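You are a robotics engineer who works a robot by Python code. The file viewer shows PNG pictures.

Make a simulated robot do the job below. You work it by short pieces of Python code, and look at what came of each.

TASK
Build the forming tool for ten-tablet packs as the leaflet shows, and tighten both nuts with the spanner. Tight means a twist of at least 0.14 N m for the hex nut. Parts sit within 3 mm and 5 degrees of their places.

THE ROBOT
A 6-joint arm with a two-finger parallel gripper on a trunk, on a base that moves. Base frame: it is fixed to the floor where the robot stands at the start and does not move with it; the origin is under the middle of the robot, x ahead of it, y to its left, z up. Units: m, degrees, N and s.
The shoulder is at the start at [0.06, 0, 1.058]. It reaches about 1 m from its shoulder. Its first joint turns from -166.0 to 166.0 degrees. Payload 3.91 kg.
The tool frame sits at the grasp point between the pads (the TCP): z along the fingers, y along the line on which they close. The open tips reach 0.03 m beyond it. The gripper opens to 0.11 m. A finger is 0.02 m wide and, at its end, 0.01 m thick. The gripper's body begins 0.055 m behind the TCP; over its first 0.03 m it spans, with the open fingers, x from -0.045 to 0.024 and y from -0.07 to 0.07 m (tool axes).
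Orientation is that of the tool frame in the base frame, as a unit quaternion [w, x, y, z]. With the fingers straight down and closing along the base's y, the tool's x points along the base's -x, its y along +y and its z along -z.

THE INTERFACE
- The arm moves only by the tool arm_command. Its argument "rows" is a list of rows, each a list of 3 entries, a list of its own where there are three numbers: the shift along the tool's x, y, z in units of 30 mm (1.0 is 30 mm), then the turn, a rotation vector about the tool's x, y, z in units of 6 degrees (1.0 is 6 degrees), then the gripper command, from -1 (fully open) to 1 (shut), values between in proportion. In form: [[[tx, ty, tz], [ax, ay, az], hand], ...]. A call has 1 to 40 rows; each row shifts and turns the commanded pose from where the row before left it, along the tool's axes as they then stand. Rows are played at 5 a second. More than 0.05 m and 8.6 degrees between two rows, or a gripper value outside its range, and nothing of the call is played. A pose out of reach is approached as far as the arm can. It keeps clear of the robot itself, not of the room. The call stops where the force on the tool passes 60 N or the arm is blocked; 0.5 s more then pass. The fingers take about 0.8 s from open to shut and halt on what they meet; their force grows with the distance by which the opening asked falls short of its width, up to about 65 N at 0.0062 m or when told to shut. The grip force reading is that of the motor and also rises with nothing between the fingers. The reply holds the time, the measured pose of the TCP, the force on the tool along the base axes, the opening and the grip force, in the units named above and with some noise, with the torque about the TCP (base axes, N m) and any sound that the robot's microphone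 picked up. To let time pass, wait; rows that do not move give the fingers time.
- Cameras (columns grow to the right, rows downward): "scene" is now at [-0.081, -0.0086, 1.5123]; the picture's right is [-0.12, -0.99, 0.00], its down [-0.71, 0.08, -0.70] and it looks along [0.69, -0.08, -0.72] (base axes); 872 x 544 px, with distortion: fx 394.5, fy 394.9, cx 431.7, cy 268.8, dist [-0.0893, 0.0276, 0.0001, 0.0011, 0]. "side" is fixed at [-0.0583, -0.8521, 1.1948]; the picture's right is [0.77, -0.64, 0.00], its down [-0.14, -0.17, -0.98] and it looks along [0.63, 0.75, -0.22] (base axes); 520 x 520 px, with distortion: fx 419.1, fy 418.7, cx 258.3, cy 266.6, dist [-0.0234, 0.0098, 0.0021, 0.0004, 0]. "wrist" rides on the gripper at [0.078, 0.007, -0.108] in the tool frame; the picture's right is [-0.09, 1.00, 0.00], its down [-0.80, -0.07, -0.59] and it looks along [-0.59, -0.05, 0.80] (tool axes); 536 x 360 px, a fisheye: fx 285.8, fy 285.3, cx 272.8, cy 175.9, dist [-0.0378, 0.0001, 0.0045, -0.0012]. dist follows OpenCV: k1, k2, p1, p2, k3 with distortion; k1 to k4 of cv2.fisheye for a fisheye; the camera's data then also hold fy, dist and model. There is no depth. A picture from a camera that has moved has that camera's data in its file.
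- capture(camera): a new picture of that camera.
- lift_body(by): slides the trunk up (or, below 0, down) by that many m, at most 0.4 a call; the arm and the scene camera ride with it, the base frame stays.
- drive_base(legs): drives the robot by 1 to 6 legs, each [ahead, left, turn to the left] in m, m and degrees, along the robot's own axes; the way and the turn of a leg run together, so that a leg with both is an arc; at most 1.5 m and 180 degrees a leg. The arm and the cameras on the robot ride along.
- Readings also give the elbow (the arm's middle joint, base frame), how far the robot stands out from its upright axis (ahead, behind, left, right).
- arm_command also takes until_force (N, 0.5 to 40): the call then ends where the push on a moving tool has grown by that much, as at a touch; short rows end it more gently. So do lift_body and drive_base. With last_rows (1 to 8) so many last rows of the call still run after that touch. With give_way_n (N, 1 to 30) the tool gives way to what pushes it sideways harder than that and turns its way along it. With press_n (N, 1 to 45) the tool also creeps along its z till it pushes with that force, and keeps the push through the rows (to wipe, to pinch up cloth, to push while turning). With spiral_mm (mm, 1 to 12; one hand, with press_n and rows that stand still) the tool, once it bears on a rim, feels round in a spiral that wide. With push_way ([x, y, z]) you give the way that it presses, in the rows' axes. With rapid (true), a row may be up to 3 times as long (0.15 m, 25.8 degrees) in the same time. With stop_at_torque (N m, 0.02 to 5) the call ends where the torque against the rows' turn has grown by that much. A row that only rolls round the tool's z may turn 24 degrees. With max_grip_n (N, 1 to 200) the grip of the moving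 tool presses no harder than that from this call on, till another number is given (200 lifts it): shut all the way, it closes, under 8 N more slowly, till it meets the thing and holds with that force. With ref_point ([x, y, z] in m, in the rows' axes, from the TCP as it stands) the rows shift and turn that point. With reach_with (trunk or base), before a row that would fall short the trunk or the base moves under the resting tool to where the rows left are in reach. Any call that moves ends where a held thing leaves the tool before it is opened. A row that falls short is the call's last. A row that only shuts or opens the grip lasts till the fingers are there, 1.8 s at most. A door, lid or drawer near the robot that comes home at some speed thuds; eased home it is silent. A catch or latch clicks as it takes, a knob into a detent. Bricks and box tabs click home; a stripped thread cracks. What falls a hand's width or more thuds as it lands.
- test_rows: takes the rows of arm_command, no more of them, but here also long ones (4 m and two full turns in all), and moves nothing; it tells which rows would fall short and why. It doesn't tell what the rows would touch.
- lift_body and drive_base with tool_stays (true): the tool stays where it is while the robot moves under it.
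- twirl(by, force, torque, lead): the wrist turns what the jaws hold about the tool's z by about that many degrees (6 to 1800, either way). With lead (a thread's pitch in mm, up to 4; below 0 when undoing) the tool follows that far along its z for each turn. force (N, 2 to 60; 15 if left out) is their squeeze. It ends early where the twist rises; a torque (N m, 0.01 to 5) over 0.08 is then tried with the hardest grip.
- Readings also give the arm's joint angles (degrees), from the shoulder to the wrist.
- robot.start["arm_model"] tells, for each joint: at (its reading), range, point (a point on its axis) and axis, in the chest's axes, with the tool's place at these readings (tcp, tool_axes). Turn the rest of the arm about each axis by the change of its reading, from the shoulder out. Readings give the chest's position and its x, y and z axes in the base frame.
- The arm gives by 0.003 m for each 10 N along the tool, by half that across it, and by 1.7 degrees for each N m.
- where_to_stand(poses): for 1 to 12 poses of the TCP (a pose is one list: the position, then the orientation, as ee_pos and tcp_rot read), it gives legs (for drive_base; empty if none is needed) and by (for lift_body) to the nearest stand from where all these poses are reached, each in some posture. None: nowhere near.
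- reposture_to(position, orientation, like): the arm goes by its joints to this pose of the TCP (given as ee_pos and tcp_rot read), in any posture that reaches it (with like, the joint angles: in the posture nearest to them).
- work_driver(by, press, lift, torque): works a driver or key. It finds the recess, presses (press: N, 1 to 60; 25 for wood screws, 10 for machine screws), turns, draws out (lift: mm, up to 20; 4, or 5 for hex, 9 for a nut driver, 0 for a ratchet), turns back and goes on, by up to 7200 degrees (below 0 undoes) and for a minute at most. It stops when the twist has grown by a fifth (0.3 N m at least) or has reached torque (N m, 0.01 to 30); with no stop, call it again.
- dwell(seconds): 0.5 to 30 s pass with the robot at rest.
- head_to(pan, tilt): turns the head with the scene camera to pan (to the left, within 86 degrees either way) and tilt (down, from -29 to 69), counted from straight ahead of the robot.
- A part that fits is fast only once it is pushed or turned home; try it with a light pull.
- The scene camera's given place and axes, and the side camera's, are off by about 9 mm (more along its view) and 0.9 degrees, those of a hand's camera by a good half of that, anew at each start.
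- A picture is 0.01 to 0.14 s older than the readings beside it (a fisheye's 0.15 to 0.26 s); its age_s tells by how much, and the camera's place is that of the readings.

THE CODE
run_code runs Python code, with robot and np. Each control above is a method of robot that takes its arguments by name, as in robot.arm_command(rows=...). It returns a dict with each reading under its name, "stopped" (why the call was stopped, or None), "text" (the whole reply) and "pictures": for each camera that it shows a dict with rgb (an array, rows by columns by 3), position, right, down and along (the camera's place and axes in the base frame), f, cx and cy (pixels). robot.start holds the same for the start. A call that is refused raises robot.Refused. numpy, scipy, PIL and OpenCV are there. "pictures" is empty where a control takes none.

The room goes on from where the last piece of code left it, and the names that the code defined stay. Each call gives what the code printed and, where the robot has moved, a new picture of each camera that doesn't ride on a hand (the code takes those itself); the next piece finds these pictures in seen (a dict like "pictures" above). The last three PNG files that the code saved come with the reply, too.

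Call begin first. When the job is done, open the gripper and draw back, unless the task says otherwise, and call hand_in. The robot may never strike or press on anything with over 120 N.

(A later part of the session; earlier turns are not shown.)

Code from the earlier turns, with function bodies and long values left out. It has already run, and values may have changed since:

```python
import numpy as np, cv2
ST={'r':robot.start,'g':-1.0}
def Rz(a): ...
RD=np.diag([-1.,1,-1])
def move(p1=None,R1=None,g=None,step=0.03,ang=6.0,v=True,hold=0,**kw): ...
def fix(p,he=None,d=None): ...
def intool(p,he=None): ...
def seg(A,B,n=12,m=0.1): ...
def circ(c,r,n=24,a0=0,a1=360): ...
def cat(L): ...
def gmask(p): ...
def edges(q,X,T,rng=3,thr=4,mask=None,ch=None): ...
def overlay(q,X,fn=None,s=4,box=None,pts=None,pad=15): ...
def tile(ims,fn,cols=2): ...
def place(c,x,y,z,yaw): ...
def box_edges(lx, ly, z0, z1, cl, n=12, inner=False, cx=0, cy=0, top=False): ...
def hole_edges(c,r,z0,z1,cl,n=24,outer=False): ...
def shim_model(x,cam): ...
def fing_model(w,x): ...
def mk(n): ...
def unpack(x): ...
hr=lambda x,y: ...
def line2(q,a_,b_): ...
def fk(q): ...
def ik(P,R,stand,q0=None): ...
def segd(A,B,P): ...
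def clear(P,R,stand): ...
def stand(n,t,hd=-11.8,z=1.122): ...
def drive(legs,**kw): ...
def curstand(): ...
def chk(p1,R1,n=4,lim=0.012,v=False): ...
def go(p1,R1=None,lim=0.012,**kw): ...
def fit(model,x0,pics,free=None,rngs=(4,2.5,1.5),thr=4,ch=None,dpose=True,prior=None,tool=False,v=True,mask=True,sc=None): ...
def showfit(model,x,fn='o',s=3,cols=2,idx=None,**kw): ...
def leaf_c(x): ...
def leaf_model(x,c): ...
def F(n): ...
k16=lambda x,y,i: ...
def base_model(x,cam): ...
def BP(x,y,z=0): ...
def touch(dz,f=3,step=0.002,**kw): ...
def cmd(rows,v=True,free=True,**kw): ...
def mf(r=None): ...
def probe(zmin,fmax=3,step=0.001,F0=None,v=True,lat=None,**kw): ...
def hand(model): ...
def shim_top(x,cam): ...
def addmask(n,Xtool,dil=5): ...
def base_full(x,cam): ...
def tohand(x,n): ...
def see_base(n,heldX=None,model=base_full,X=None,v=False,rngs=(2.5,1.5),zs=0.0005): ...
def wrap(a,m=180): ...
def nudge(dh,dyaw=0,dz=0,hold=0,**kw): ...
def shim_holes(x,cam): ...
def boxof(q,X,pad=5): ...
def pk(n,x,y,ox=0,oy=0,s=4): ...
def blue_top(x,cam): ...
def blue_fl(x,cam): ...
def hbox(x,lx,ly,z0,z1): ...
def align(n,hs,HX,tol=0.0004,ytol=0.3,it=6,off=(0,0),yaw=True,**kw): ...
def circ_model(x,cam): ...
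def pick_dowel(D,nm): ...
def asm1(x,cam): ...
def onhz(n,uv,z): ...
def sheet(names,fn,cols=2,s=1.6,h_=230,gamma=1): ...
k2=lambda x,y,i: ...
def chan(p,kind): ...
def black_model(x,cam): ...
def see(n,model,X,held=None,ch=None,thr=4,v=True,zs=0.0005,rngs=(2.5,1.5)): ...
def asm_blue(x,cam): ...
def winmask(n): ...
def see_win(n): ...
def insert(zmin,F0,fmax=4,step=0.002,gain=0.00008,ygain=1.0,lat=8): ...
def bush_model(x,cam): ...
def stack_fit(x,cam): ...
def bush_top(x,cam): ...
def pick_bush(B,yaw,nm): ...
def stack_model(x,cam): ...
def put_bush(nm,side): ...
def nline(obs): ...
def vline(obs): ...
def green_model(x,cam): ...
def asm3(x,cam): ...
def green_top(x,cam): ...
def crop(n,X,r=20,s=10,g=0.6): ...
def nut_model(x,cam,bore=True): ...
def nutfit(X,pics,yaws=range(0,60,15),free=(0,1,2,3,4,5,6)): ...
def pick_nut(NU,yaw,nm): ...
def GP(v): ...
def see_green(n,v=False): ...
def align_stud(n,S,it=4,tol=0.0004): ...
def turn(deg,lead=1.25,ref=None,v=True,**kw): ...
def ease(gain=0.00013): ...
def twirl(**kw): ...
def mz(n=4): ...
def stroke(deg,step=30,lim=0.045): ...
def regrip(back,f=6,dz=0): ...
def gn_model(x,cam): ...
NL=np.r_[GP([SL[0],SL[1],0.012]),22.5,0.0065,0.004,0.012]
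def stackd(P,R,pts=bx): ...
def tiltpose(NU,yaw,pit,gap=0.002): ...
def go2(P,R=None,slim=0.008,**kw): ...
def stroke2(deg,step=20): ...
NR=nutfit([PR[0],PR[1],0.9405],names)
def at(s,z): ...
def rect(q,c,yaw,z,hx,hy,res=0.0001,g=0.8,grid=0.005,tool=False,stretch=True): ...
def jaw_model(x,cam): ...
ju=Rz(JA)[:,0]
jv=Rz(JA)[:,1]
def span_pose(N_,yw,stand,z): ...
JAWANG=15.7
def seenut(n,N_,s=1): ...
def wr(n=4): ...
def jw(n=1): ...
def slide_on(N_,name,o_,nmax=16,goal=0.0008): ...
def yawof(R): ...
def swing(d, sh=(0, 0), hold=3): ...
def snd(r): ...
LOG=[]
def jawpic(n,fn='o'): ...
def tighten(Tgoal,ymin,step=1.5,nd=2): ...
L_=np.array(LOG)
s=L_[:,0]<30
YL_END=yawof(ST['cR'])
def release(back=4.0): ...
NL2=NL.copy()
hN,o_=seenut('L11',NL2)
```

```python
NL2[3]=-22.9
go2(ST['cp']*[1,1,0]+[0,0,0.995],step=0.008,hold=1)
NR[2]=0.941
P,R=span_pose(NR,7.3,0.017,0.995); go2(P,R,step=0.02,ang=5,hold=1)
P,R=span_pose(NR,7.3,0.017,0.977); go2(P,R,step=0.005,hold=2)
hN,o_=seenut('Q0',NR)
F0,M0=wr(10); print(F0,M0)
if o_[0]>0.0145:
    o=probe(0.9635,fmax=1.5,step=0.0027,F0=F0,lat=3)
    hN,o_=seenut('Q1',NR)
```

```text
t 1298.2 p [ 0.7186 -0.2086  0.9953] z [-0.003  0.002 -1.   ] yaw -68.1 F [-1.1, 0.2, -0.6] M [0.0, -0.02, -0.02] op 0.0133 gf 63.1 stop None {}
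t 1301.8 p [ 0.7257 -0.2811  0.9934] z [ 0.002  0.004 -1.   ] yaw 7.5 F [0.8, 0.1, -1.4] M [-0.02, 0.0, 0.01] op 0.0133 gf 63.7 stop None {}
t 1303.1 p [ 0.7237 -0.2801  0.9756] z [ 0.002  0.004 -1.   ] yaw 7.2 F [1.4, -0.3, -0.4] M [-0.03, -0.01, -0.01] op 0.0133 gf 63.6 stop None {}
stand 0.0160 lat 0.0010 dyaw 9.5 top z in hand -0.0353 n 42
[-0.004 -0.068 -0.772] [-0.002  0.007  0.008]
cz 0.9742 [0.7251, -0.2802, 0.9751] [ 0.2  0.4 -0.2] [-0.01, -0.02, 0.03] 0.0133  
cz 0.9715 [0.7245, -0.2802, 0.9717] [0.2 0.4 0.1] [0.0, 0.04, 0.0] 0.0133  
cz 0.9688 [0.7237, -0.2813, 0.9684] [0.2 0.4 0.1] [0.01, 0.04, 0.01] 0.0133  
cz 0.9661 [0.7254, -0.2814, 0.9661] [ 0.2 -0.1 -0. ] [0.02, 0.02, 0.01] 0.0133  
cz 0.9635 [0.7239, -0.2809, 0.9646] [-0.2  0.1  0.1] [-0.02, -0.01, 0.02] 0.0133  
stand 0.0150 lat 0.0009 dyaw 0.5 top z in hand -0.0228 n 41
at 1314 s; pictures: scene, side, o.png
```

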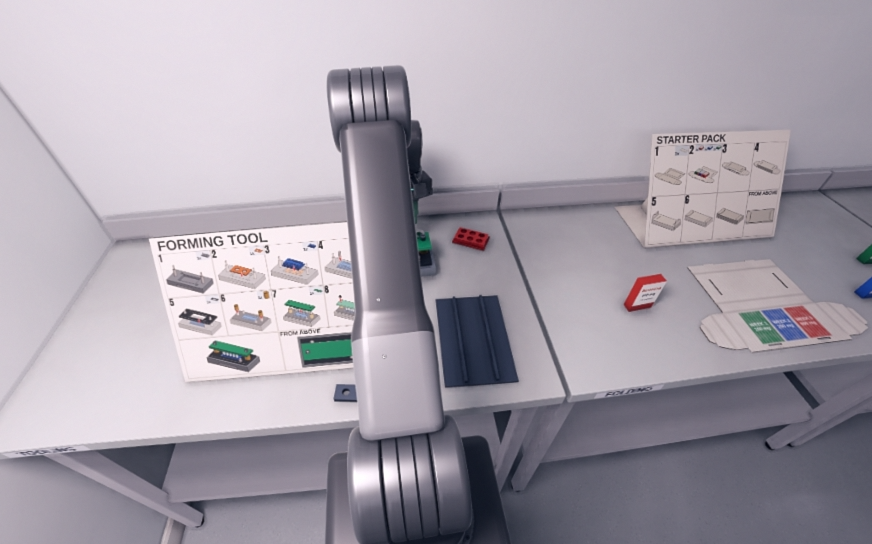

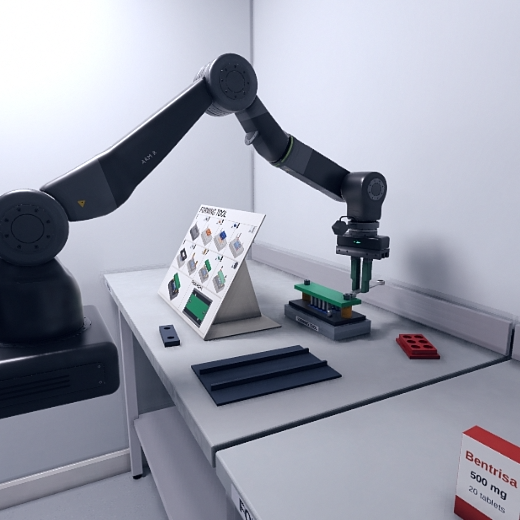

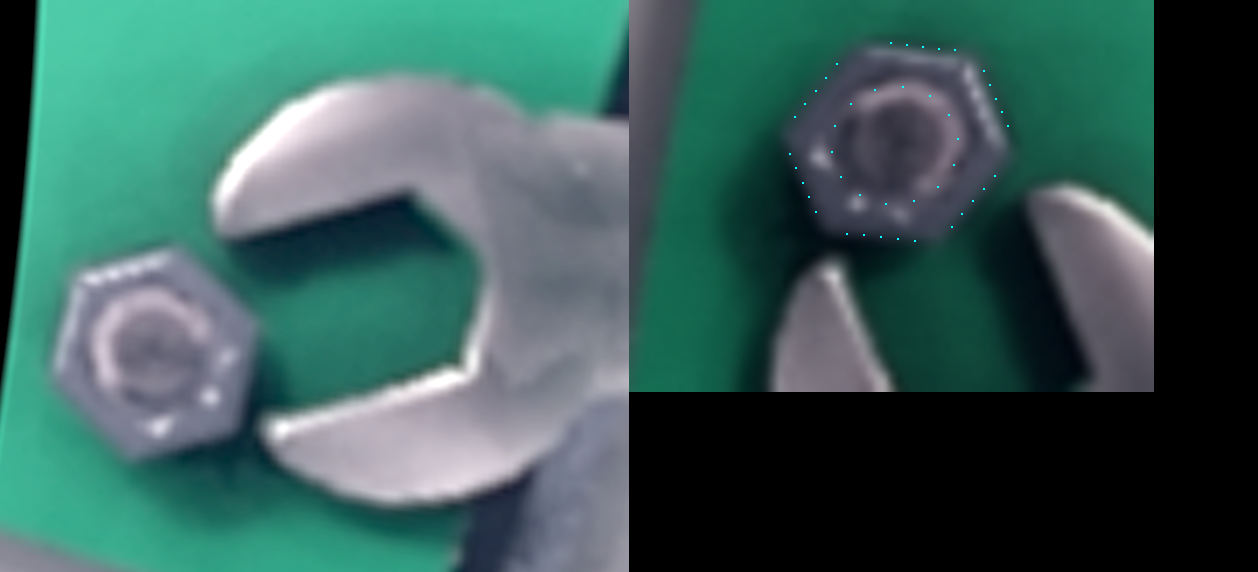

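```python
o_=slide_on(NR,'Q2',o_)
print(jw(2).round(2))
```

```text
[ 0.1   0.01  0.39 -0.02] stand 0.0144 lat 0.0004 dyaw 0.0 top z in hand -0.0219 n 36
[-0.03  0.21 -0.17 -0.03] stand 0.0137 lat -0.0002 dyaw 0.4 top z in hand -0.0218 n 35
[ 2.08 -0.06 -0.36  0.01] stand 0.0130 lat -0.0001 dyaw -0.8 top z in hand -0.0217 n 39
[ 2.3  -0.33 -0.1   0.03] stand 0.0129 lat -0.0001 dyaw -2.3 top z in hand -0.0216 n 39
[ 3.62 -1.8  -0.12  0.06] stand 0.0106 lat 0.0006 dyaw -9.5 top z in hand -0.0217 n 39
[ 3.79 -0.91  0.2  -0.03] stand 0.0105 lat 0.0005 dyaw -8.7 top z in hand -0.0218 n 40
[ 6.32 -1.91  0.09  0.  ] stand 0.0105 lat 0.0006 dyaw -8.3 top z in hand -0.0217 n 40
blocked
[ 6.29 -1.84 -0.14 -0.  ]
at 1325 s; pictures: scene, side, o.png
```

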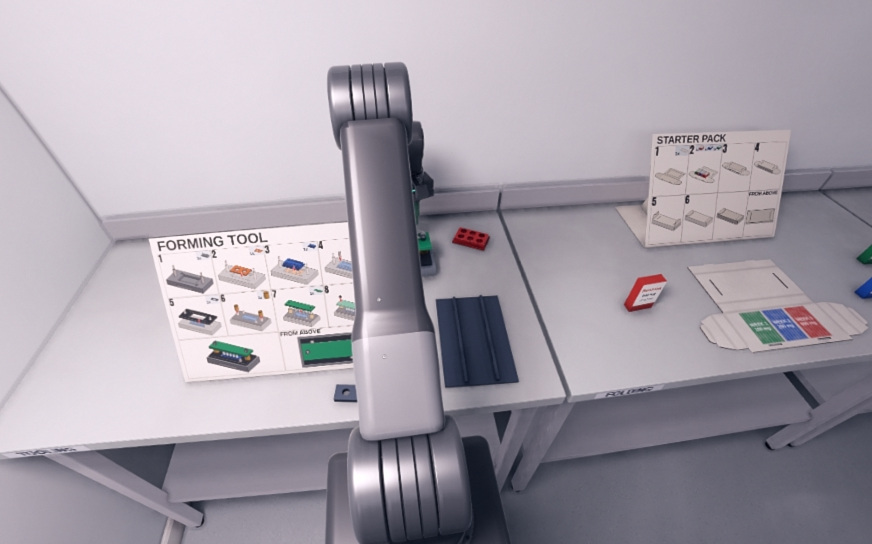

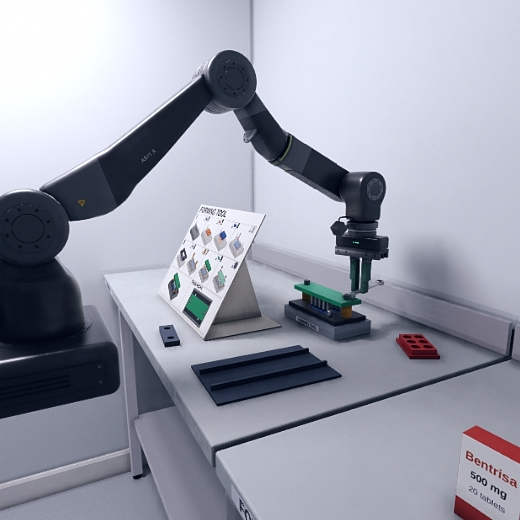

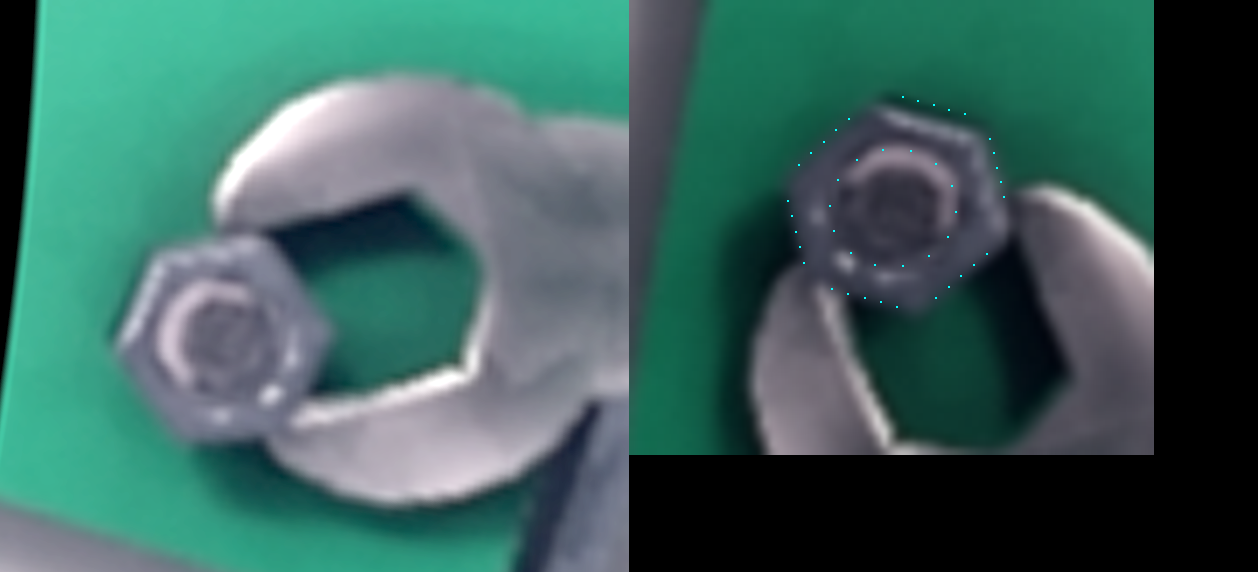

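```python
nudge((ju*0.0055)[:2],hold=3,free=False); print(jw(2).round(2))
NR2=NR.copy(); NR2[3]=NR[3]-11
hN,o_=seenut('Q3',NR2)
NR2[3]=wrap(hN[3]+yawof(ST['cR']),60); hN,o_=seenut('Q3',NR2); NR2[3]=wrap(hN[3]+yawof(ST['cR']),60); print(NR2[3])
# swing about the nut centre by dyaw
Rh=ST['cR']@RD; N=ST['cp']+Rh@np.r_[hN[:2],0]; P=N+Rz(o_[2])@(ST['cp']-N); P[2]=ST['cp'][2]
move(P,Rz(o_[2])@ST['cR'],ang=3,hold=3,free=False)
hN,o_=seenut('Q4',NR2)
```

```text
[-0.06 -0.03  0.12 -0.01]
stand 0.0141 lat 0.0003 dyaw -10.2 top z in hand -0.0210 n 42
stand 0.0140 lat 0.0003 dyaw -10.1 top z in hand -0.0210 n 41
-17.12229177942954
t 1329.0 p [ 0.7244 -0.2919  0.9636] z [-0.002  0.002 -1.   ] yaw -2.7 F [0.7, 0.7, -0.3] M [-0.01, 0.02, -0.01] op 0.0133 gf 63.2 stop None {}
stand 0.0140 lat -0.0001 dyaw 0.0 top z in hand -0.0227 n 40
at 1330 s; pictures: scene, side, o.png
```

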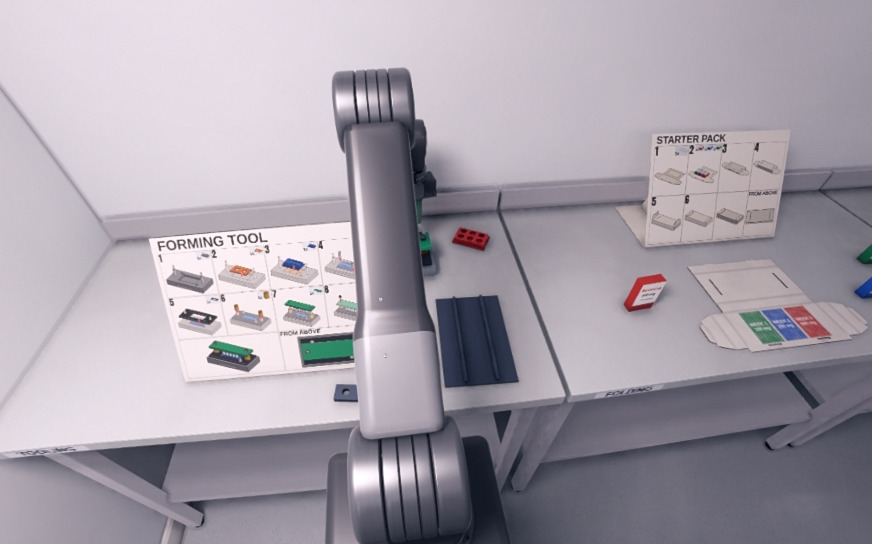

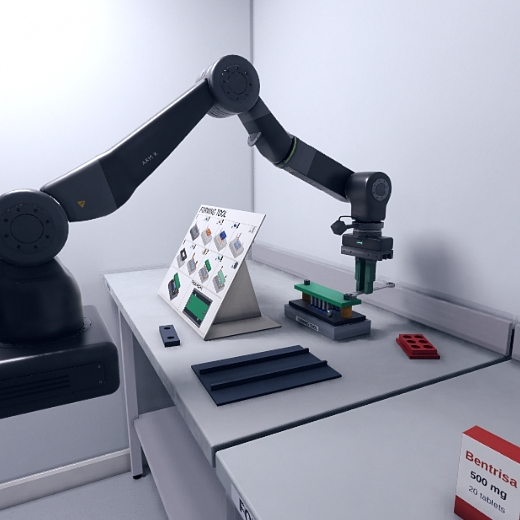

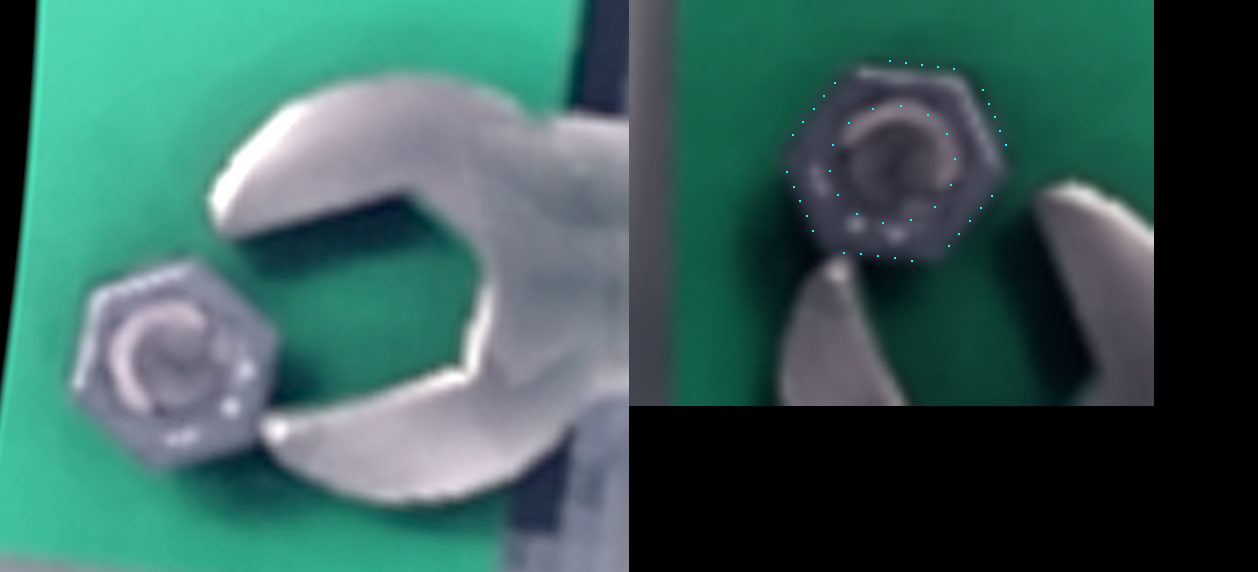

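```python
def slide_on2(N_,name,o_,nmax=24,goal=0.0008,l0=0.0003):
    for i in range(nmax):
        w=jw(0); e=o_[1]-l0
        if o_[0]<goal+0.0005: break
        if abs(o_[2])>4.5 and o_[0]>0.0095: print('nut turned'); break
        if o_[0]>0.0098:
            lat=e*0.8; adv=0.001 if abs(e)<0.00025 else 0.0
            if w[0]>1.2: adv=-0.0008
        else:
            lat=w[1]*0.00018 if abs(w[1])>0.6 else 0; adv=min(0.002,o_[0]-goal)
            if w[0]>2.5: adv=0 
        if w[0]>5: print('blocked'); break
        nudge((jv*lat-ju*adv)[:2],hold=3,free=False)
        print(jw(0).round(2),end=' ')
        hN,o_=seenut(name,N_)
    return o_
o_=slide_on2(NR2,'Q5',o_)
print(jw(2).round(2))
```

```text
[-0.09  0.31 -0.1   0.01] stand 0.0140 lat -0.0001 dyaw 0.4 top z in hand -0.0227 n 40
[-0.09 -0.07  0.1  -0.  ] stand 0.0140 lat -0.0001 dyaw -0.1 top z in hand -0.0227 n 40
[-0.07  0.07 -0.01 -0.03] stand 0.0143 lat 0.0012 dyaw 1.5 top z in hand -0.0224 n 42
[-0.62  0.12 -0.1  -0.03] stand 0.0141 lat -0.0001 dyaw 0.1 top z in hand -0.0224 n 35
[ 0.41 -0.24  0.18 -0.03] stand 0.0140 lat -0.0001 dyaw 0.2 top z in hand -0.0225 n 35
[-0.17 -0.13  0.25 -0.03] stand 0.0144 lat 0.0013 dyaw 1.3 top z in hand -0.0217 n 37
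[-0.03  0.1   0.17  0.05] stand 0.0142 lat 0.0000 dyaw 0.2 top z in hand -0.0216 n 35
[ 0.27  0.03  0.15 -0.03] stand 0.0142 lat 0.0001 dyaw 0.1 top z in hand -0.0216 n 36
[ 0.22 -0.53 -0.29 -0.03] stand 0.0137 lat 0.0012 dyaw 1.3 top z in hand -0.0226 n 33
[ 0.01  0.15 -0.33  0.02] stand 0.0137 lat 0.0011 dyaw 2.3 top z in hand -0.0226 n 32
[-0.03  0.03  0.04  0.03] stand 0.0127 lat 0.0003 dyaw 1.5 top z in hand -0.0228 n 34
[ 0.28 -0.66 -0.04 -0.03] stand 0.0120 lat 0.0003 dyaw 0.7 top z in hand -0.0222 n 37
[ 0.32 -1.34  0.03  0.04] stand 0.0111 lat 0.0002 dyaw 0.5 top z in hand -0.0226 n 37
[ 0.06 -0.05 -0.13 -0.02] stand 0.0098 lat 0.0004 dyaw 1.2 top z in hand -0.0220 n 35
[ 0.38 -2.48 -0.55 -0.  ] stand 0.0095 lat 0.0002 dyaw 1.2 top z in hand -0.0235 n 37
[ 0.09 -1.61 -0.19  0.03] stand 0.0071 lat 0.0001 dyaw 2.8 top z in hand -0.0229 n 34
[-0.23 -0.95  0.07  0.01] stand 0.0050 lat 0.0004 dyaw 2.9 top z in hand -0.0225 n 34
[ 0.26 -0.04 -0.19  0.01] stand 0.0031 lat 0.0006 dyaw 1.4 top z in hand -0.0220 n 29
[-0.2  -0.12  0.1  -0.02] stand 0.0007 lat 0.0003 dyaw 0.4 top z in hand -0.0228 n 19
[-0.21 -0.29  0.2  -0.04]
at 1357 s; pictures: scene, side, o.png
```

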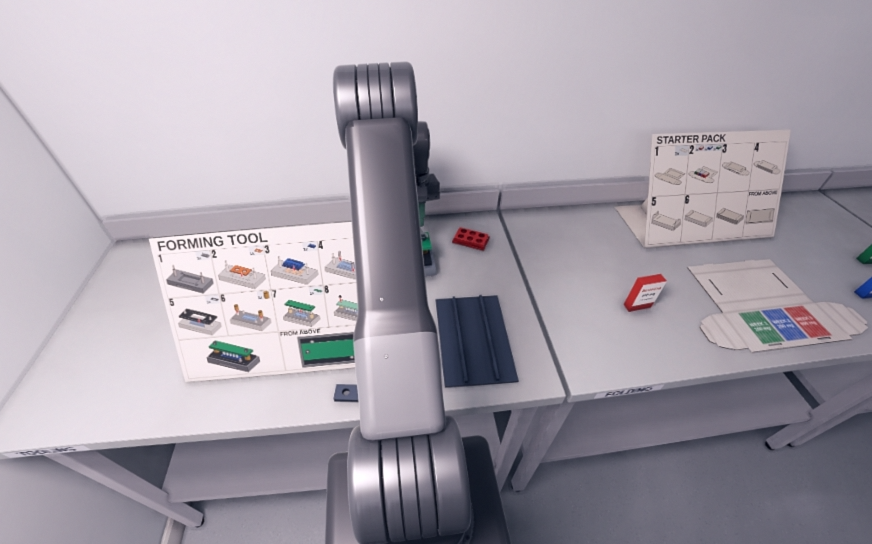

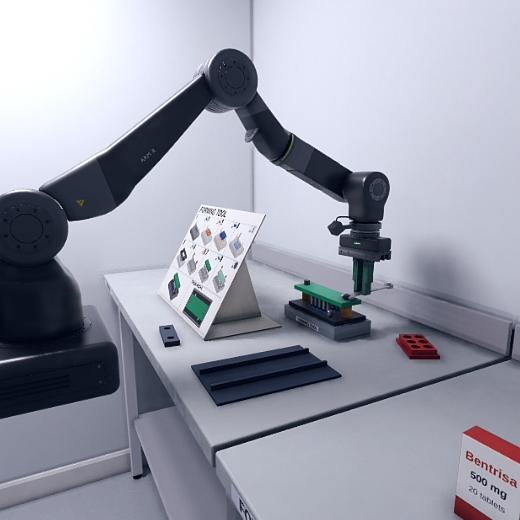

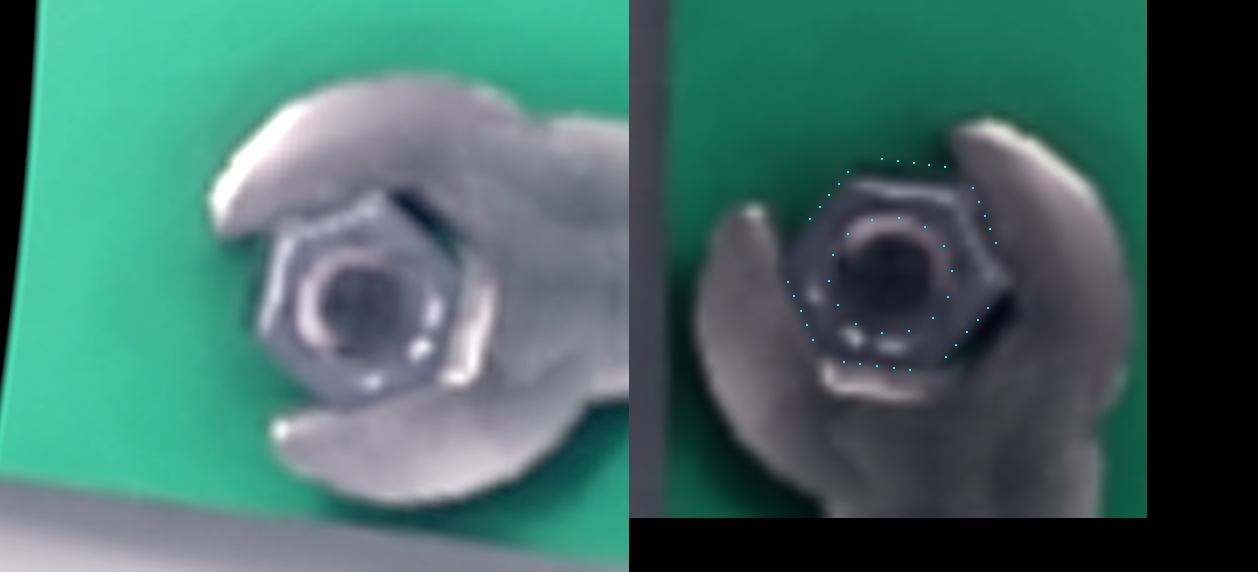

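```python
LOGL=LOG.copy(); LOG.clear()
print('zero',jw(8).round(3))
w=tighten(0.2,-65,step=2.0)
jawpic('Q6')
```

```text
zero [-0.246 -0.019  0.201 -0.008]
cy -4.8 my -4.7 [ 0.3 -0.3  0.1] T -0.005 0.0133  
cy -6.8 my -6.8 [-0.6  0.1 -0.1] T 0.011 0.0133  
cy -8.8 my -8.8 [ 0.5 -1.1  0.2] T -0.006 0.0133  
cy -10.8 my -10.8 [-1.7  0.1 -0. ] T 0.012 0.0133  
cy -12.8 my -12.6 [1.1 0.2 1.1] T 0.020 0.0133  
cy -14.8 my -14.7 [0.8 0.3 0.1] T 0.009 0.0133  
cy -16.8 my -16.7 [-1.4  0.2  0. ] T 0.028 0.0133  
cy -18.8 my -18.8 [0.6 0.4 0.1] T -0.000 0.0133  
cy -20.8 my -20.7 [0.4 0.5 0.1] T 0.011 0.0133  
cy -22.8 my -22.8 [ 0.   0.6 -0.1] T 0.025 0.0133  
cy -24.8 my -24.6 [-0.4 -1.4  0.2] T 0.025 0.0133  
cy -26.8 my -26.8 [ 2.1 -1.7  0.2] T 0.059 0.0133  
cy -28.8 my -28.8 [-0.6 -1.   0. ] T 0.005 0.0133  
cy -30.8 my -30.6 [-0.9 -0.8 -0.1] T 0.011 0.0133  
cy -32.8 my -32.9 [-0.8 -0.1 -2.1] T 0.035 0.0133  
cy -34.8 my -34.9 [-1.5  0.8 -1.9] T 0.011 0.0133  
cy -36.8 my -36.8 [ 2.4 -0.2  0.3] T 0.074 0.0133  
cy -38.8 my -38.8 [ 2.6 -0.   0.6] T 0.066 0.0133  
cy -40.8 my -40.7 [ 2.3 -1.2  0.5] T 0.060 0.0133  
cy -42.8 my -42.5 [-0.5 -1.5  0.2] T 0.045 0.0133  
cy -44.8 my -44.4 [-0.4 -1.9  1. ] T 0.059 0.0133  
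cy -46.8 my -46.5 [-1.2 -1.5  0.1] T 0.109 0.0133  
cy -48.8 my -48.5 [-2. -1.  0.] T 0.054 0.0133  
cy -50.8 my -50.4 [-1.4 -1.8  0.4] T 0.054 0.0133  
cy -52.8 my -52.6 [ 1.  -1.1  1.1] T 0.114 0.0133  
cy -54.8 my -54.5 [ 0.9 -0.3  0.5] T 0.066 0.0133  
cy -56.8 my -56.5 [ 1.7 -1.4  0.1] T 0.090 0.0133  
cy -58.8 my -58.8 [ 0.3 -0.8  0.1] T 0.085 0.0133  
cy -60.8 my -60.7 [ 0.6 -0.8  2.3] T 0.051 0.0133  
cy -62.8 my -62.9 [-0.5 -1.4  0.2] T 0.117 0.0133  
cy -64.8 my -64.4 [-0.4 -1.9  0.5] T 0.121 0.0133
at 1421 s; pictures: scene, side, o.png
```

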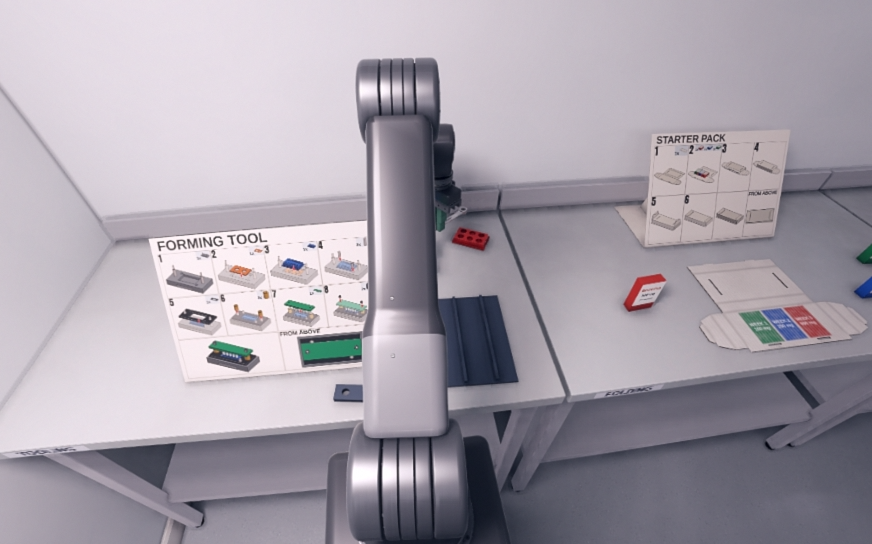

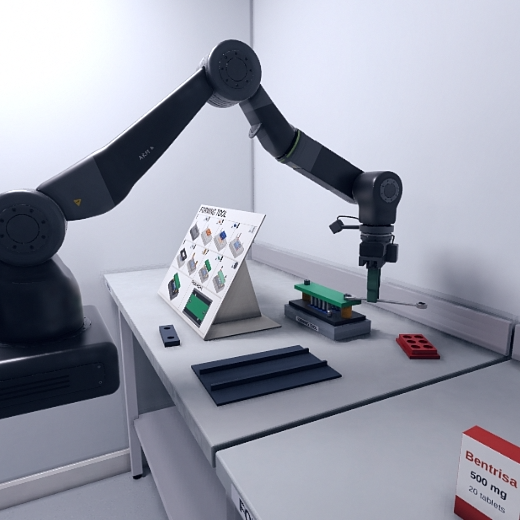

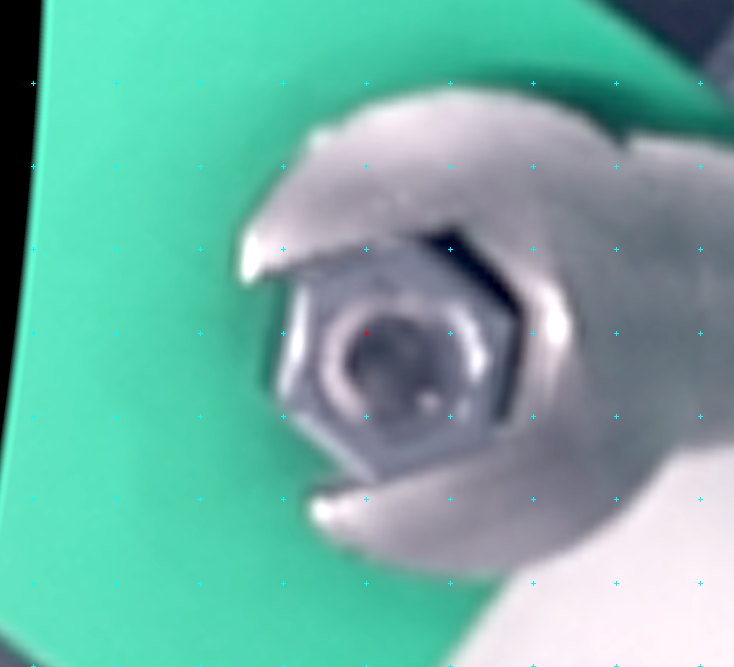

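```python
for yw in(-110,-125,-140):
    P,R=span_pose(NR,yw,0,0.9635); print(yw,clear(P,R,curstand()))
swing(0.5,(-0.001,0)); print(jw(1).round(2))
w=tighten(0.225,-118,step=2.0)
jawpic('Q7')
L_=np.array(LOG); s=L_[:,0]<-30; pf=np.polyfit(L_[s,0],L_[s,5],1); print(pf, np.polyval(pf,L_[-1,0]))
```

```text
-110 {'q': array([ 7., 56.,  0., 66., -0., 58., 92.]), 'err': np.float64(0.0), 'fore': np.float64(0.104), 'wrist': np.float64(0.162), 'cam': np.float64(0.152), 'body': np.float64(0.154)}
-125 {'q': array([  6.,  55.,   0.,  69.,  -0.,  56., 107.]), 'err': np.float64(0.0), 'fore': np.float64(0.099), 'wrist': np.float64(0.151), 'cam': np.float64(0.162), 'body': np.float64(0.132)}
-140 {'q': array([  6.,  53.,   0.,  72.,  -0.,  55., 122.]), 'err': np.float64(0.0), 'fore': np.float64(0.092), 'wrist': np.float64(0.139), 'cam': np.float64(0.17), 'body': np.float64(0.112)}
[ 3.04 -2.33  0.43  0.16]
cy -67.3 my -67.3 [ 1.2 -2.4  0.2] T 0.155 0.0133  
cy -69.3 my -69.5 [1.4 0.4 0.1] T 0.124 0.0133  
cy -71.3 my -71.3 [-0.8 -0.5  0.2] T 0.093 0.0133  
cy -73.3 my -73.3 [1.3 1.4 0.1] T 0.185 0.0133  
cy -75.3 my -75.4 [4.2 0.8 0.4] T 0.183 0.0133  
cy -77.3 my -77.3 [ 2.3  2.2 -1.6] T 0.153 0.0133  
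cy -79.3 my -79.1 [ 0.6 -0.9 -2.2] T 0.126 0.0133  
cy -81.3 my -81.2 [-0.5 -0.6 -1.9] T 0.159 0.0133  
cy -83.3 my -83.3 [-0.9 -0.8  0.3] T 0.211 0.0133  
cy -85.3 my -85.2 [-2.1 -0.3  0. ] T 0.200 0.0133  
cy -87.3 my -86.8 [-0.8 -1.4  0.1] T 0.180 0.0133  
cy -89.3 my -89.4 [1.  0.5 0.3] T 0.197 0.0133  
cy -91.3 my -91.3 [ 0.3 -1.6 -0.1] T 0.216 0.0133  
cy -93.3 my -93.3 [-1.  -1.7 -2.2] T 0.178 0.0133  
cy -95.3 my -95.4 [-1.7 -0.5  0.1] T 0.251 0.0133  
cy -97.3 my -97.5 [-0.1  1.5 -0. ] T 0.280 0.0133  
[-0.0032 -0.0826] 0.22676127251932898
at 1454 s; pictures: scene, side, o.png
```

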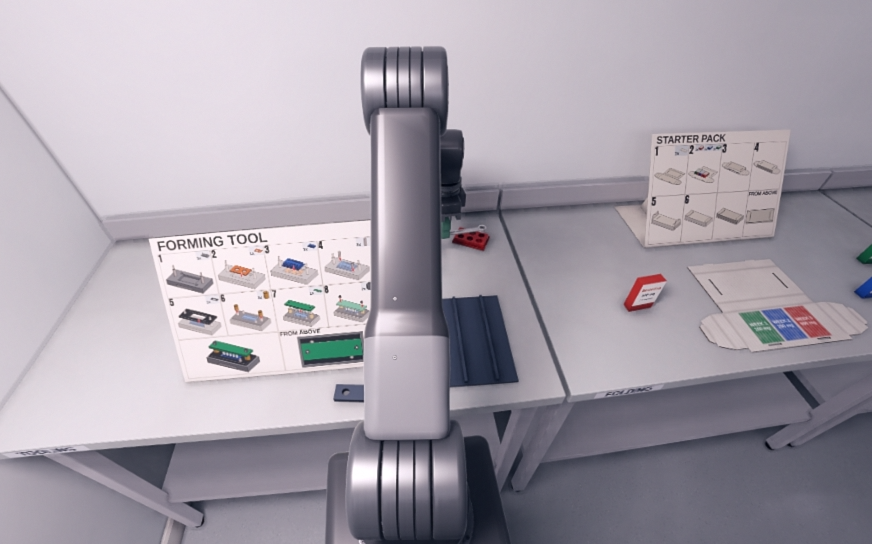

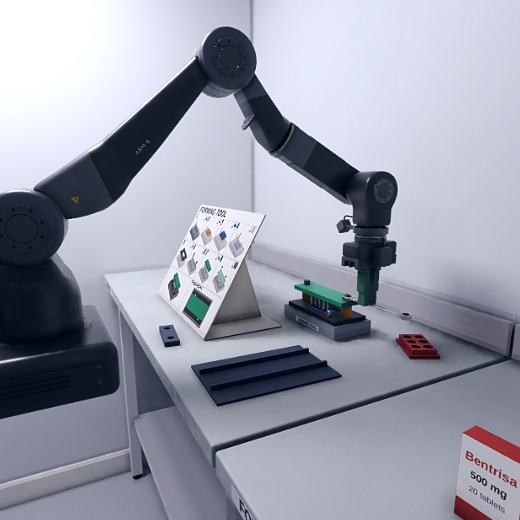

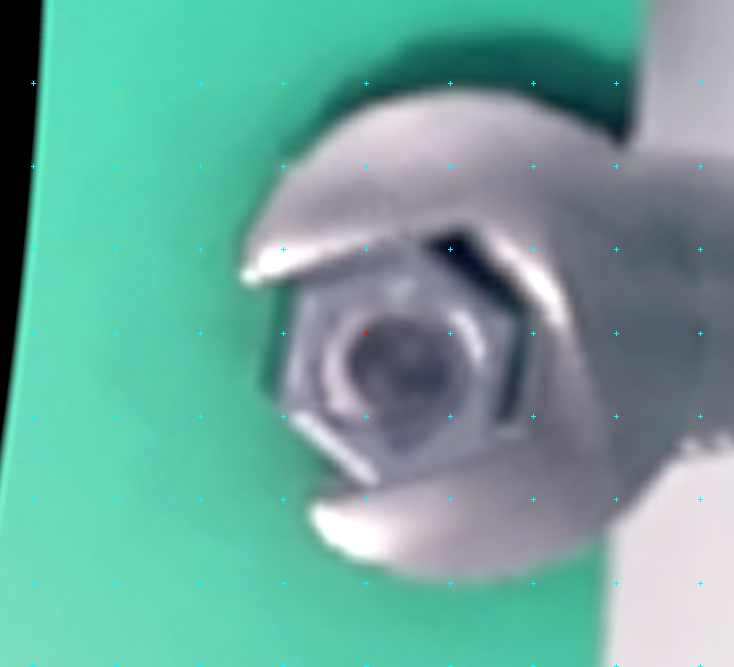

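```python
w=tighten(0.29,-106,step=2.0)
print('held',jw(4).round(3),jw(4).round(3))
L_=np.array(LOG); s=L_[:,0]<-30; pf=np.polyfit(L_[s,0],L_[s,5],1); print(pf, np.polyval(pf,L_[-1,0]), L_[-6:,5].mean())
YR_END=yawof(ST['cR'])
release()
NR3=NR.copy(); NR3[3]=wrap(YR_END+JAWANG+4.5+30,60)
hN,o_=seenut('Q8',NR3)
print('right nut flat normal now',wrap(hN[3]+yawof(ST['cR']),60),'expected',NR3[3])
```

```text
cy -99.3 my -99.4 [0.5 1.7 0.2] T 0.196 0.0133  
cy -101.3 my -101.6 [0.2 1.4 0.1] T 0.224 0.0133  
cy -103.3 my -103.4 [ 0.6  1.5 -0.1] T 0.264 0.0133  
cy -105.3 my -105.4 [2.2 0.4 0.2] T 0.213 0.0133  
held [ 2.465 -0.782  0.352  0.109] [ 2.5   -1.12   0.484  0.087]
[-0.003  -0.0754] 0.24531357304787332 0.23817308282143967
back 1.0 [-0.36 -2.43 -0.27 -0.03]
back 2.0 [-0.09  0.82  0.33 -0.  ]
back 3.0 [ 0.01  0.22 -0.3  -0.01]
back 4.0 [-0.13  0.12  0.   -0.04]
out 0 [-0.08 -0.74 -0.23 -0.02]
out 1 [-0.18 -0.15 -0.21  0.01]
out 2 [-0.06  0.64  0.07  0.02]
out 3 [-0.32  1.36 -0.43  0.03]
out 4 [ 0.04  0.18 -0.19  0.03]
out 5 [ 0.06 -0.12 -0.26 -0.  ]
out 6 [-0.    0.22 -0.15  0.03]
out 7 [-0.22  0.04  0.05  0.02]
out 8 [-0.29  0.2   0.07  0.01]
stand 0.0203 lat -0.0007 dyaw -12.5 top z in hand -0.0233 n 28
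right nut flat normal now -8.07230556991017 expected 4.877708220570568
at 1482 s; pictures: scene, side, o.png
```

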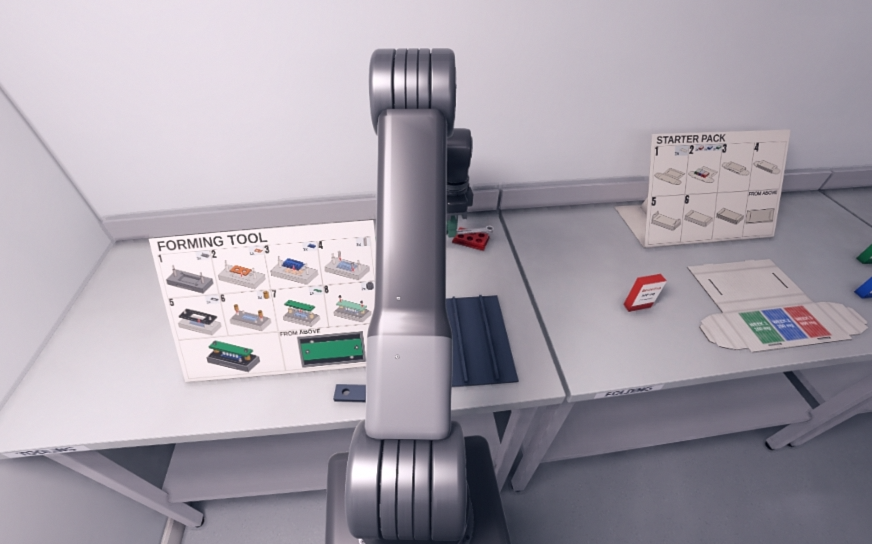

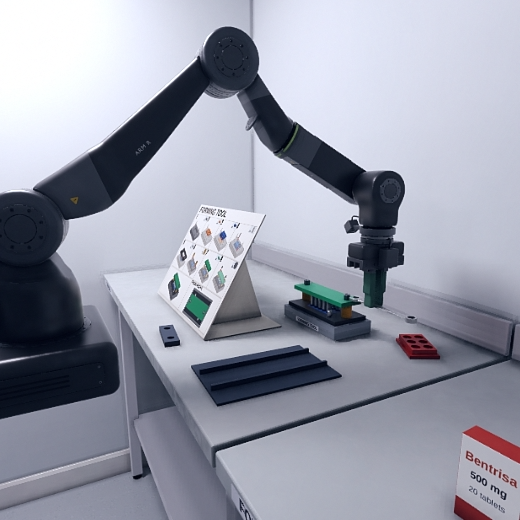

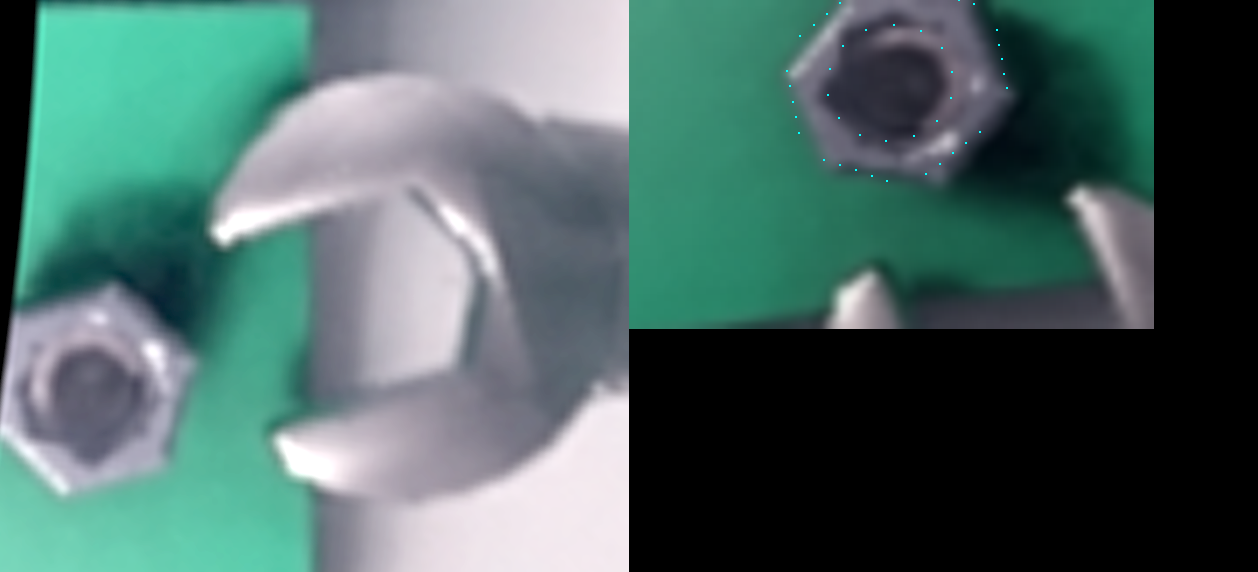

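```python
go2(ST['cp']*[1,1,0]+[0,0,0.997],step=0.008,hold=1)
P,R=span_pose(NR,-50,0.017,0.997); go2(P,R,step=0.02,ang=5)
P,R=span_pose(NL2,-8.6,0.0165,0.997); go2(P,R,step=0.02,ang=5,hold=1)
P,R=span_pose(NL2,-8.6,0.0165,0.977); go2(P,R,step=0.005,hold=2)
hN,o_=seenut('L12',NL2)
F0,M0=wr(10); print(F0,M0)
if o_[0]>0.0145:
    o=probe(0.9632,fmax=1.5,step=0.0028,F0=F0,lat=3)
    hN,o_=seenut('L13',NL2)
```

```text
t 1482.9 p [ 0.6529 -0.3676  0.9977] z [ 0.  0. -1.] yaw -101.4 F [0.3, -0.6, -0.8] M [-0.02, 0.01, 0.01] op 0.0133 gf 63.3 stop None {}
t 1485.7 p [ 0.7065 -0.345   0.9969] z [-0.001  0.007 -1.   ] yaw -49.9 F [-0.2, -0.3, -0.6] M [0.0, 0.01, 0.02] op 0.0133 gf 63.1 stop None {}
t 1488.5 p [ 0.7549 -0.1502  0.997 ] z [-0.002 -0.004 -1.   ] yaw -8.7 F [-0.1, 0.3, 0.0] M [0.01, -0.01, 0.02] op 0.0133 gf 62.6 stop None {}
t 1489.9 p [ 0.7544 -0.15    0.9773] z [-0.002 -0.004 -1.   ] yaw -8.7 F [-0.2, -0.5, -0.1] M [0.02, 0.0, 0.02] op 0.0133 gf 63.0 stop None {}
stand 0.0152 lat -0.0004 dyaw 0.2 top z in hand -0.0370 n 37
[-0.046  0.009 -0.681] [ 0.     0.007 -0.001]
cz 0.9742 [0.7565, -0.1503, 0.974] [-0.2  0.3 -0.2] [-0.01, 0.03, 0.0] 0.0133  
cz 0.9714 [0.7557, -0.1503, 0.9717] [-0.1  0.2 -0.1] [0.01, 0.0, -0.02] 0.0133  
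cz 0.9686 [0.7555, -0.1507, 0.9676] [-0.1  0.2 -0.5] [-0.02, 0.02, -0.01] 0.0133  
cz 0.9658 [0.7554, -0.1505, 0.9649] [ 0.3  0.2 -0.1] [-0.01, 0.01, -0.01] 0.0133  
cz 0.9632 [0.7552, -0.1504, 0.9636] [-0.   0.2 -0.1] [-0.02, 0.0, -0.01] 0.0133  
stand 0.0154 lat 0.0008 dyaw -0.9 top z in hand -0.0236 n 40
at 1501 s; pictures: scene, side, o.png
```

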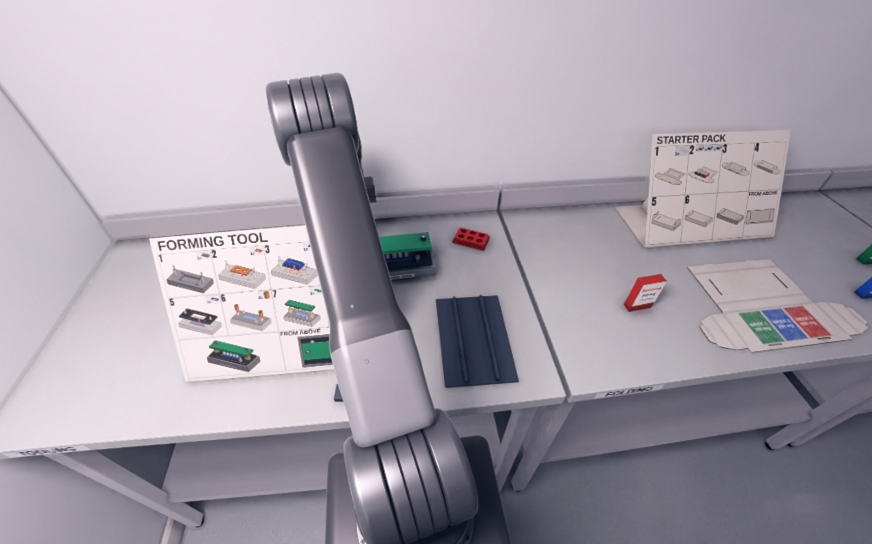

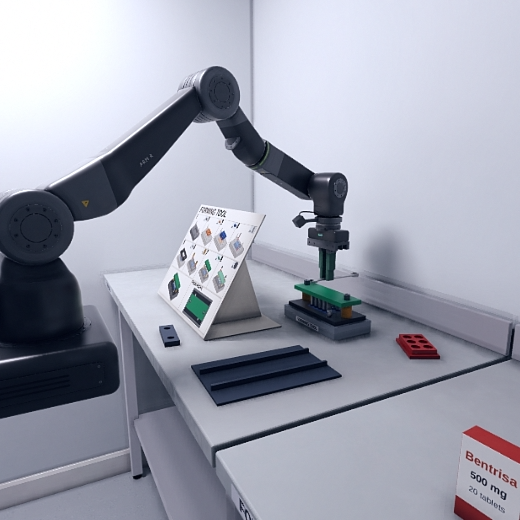

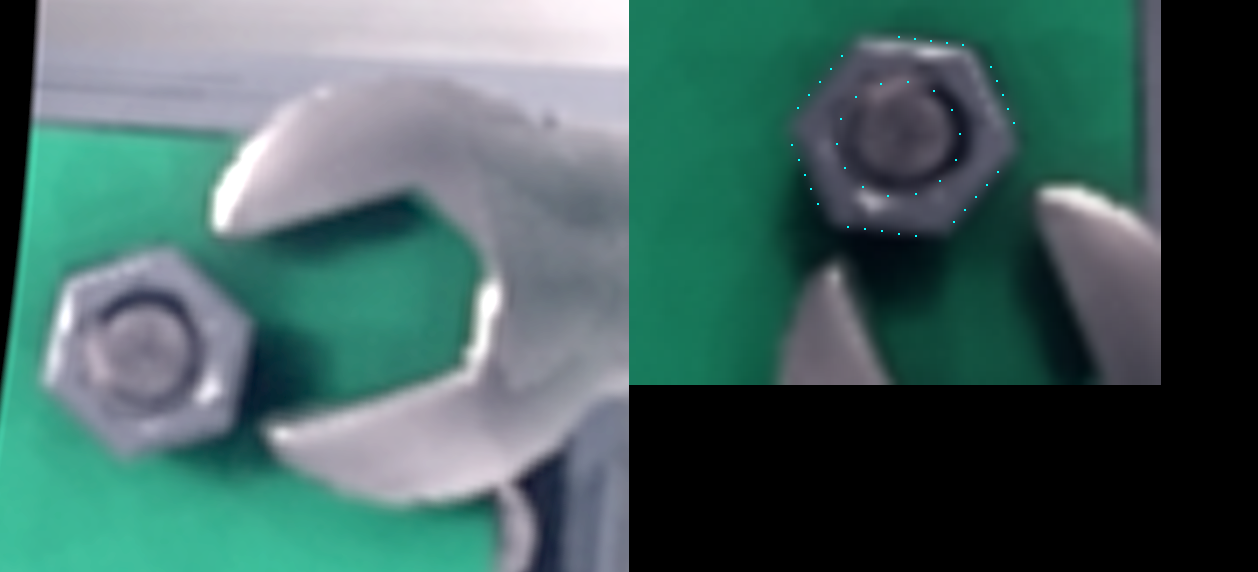

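```python
o_=slide_on2(NL2,'L14',o_,nmax=30,l0=0.0002)
print(jw(2).round(2),o_)
if o_[0]<0.002:
    LOGR=LOG.copy(); LOG.clear()
    w=tighten(0.22,yawof(ST['cR'])-10,step=0.7)
    jawpic('L15')
```

```text
[-0.01  0.13 -0.14  0.03] stand 0.0154 lat 0.0008 dyaw -1.0 top z in hand -0.0236 n 40
[ 0.33 -0.47 -0.11 -0.02] stand 0.0157 lat 0.0002 dyaw 1.5 top z in hand -0.0235 n 40
[-0.21 -0.08 -0.28 -0.04] stand 0.0145 lat 0.0001 dyaw -4.2 top z in hand -0.0231 n 42
[ 0.07 -0.11 -0.37  0.05] stand 0.0133 lat 0.0002 dyaw -1.0 top z in hand -0.0228 n 42
[ 0.63  0.51 -0.4  -0.01] stand 0.0121 lat 0.0001 dyaw 1.1 top z in hand -0.0229 n 36
[ 0.37  0.48 -0.03  0.03] stand 0.0122 lat 0.0004 dyaw -0.7 top z in hand -0.0229 n 37
[0.14 0.51 0.18 0.04] stand 0.0106 lat -0.0005 dyaw 0.3 top z in hand -0.0237 n 35
[ 0.17  1.01 -0.01  0.05] stand 0.0104 lat -0.0005 dyaw 0.2 top z in hand -0.0236 n 38
[-0.05  0.86 -0.29 -0.01] stand 0.0104 lat -0.0005 dyaw 0.6 top z in hand -0.0236 n 37
[ 0.27  1.96 -0.16 -0.05] stand 0.0102 lat -0.0004 dyaw 0.4 top z in hand -0.0236 n 39
[ 1.02  2.89 -0.15  0.01] stand 0.0105 lat 0.0005 dyaw -1.7 top z in hand -0.0230 n 35
[ 1.14  2.55  0.16 -0.02] stand 0.0105 lat 0.0005 dyaw -1.3 top z in hand -0.0230 n 34
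[ 0.72  2.1  -0.08 -0.01] stand 0.0104 lat 0.0002 dyaw -0.6 top z in hand -0.0230 n 36
[-0.01  3.45 -0.6   0.01] stand 0.0090 lat 0.0003 dyaw -1.1 top z in hand -0.0225 n 35
[ 0.61  2.78 -0.16  0.05] stand 0.0073 lat -0.0003 dyaw 0.3 top z in hand -0.0225 n 34
[ 0.2   1.64 -0.32 -0.  ] stand 0.0047 lat -0.0004 dyaw -0.1 top z in hand -0.0220 n 31
[0.44 0.48 0.14 0.  ] stand 0.0041 lat 0.0005 dyaw -2.6 top z in hand -0.0229 n 33
[-0.18  1.38 -0.16 -0.01] stand 0.0012 lat -0.0005 dyaw 2.0 top z in hand -0.0231 n 28
[-0.73  2.54  0.21  0.01] (np.float64(0.0012207981308547393), np.float64(-0.0004752819216705918), np.float64(1.9828568802651318))
cy -9.3 my -9.5 [0.6 2.4 0.2] T 0.006 0.0133  
cy -10.0 my -10.1 [-0.1  1.4  0.1] T 0.016 0.0133  
cy -10.7 my -10.7 [-0.3  1.3 -0.2] T -0.026 0.0133  
cy -11.4 my -11.4 [-0.   1.9  0. ] T 0.016 0.0133  
cy -12.1 my -11.9 [1.  2.9 0.3] T 0.171 0.0133  
cy -12.8 my -12.3 [0.8 1.6 0.2] T 0.230 0.0133  
cy -13.5 my -13.1 [1.5 2.1 0.3] T 0.230 0.0133  
cy -14.2 my -13.8 [1.4 1.6 0.3] T 0.280 0.0133
at 1543 s; pictures: scene, side, o.png
```

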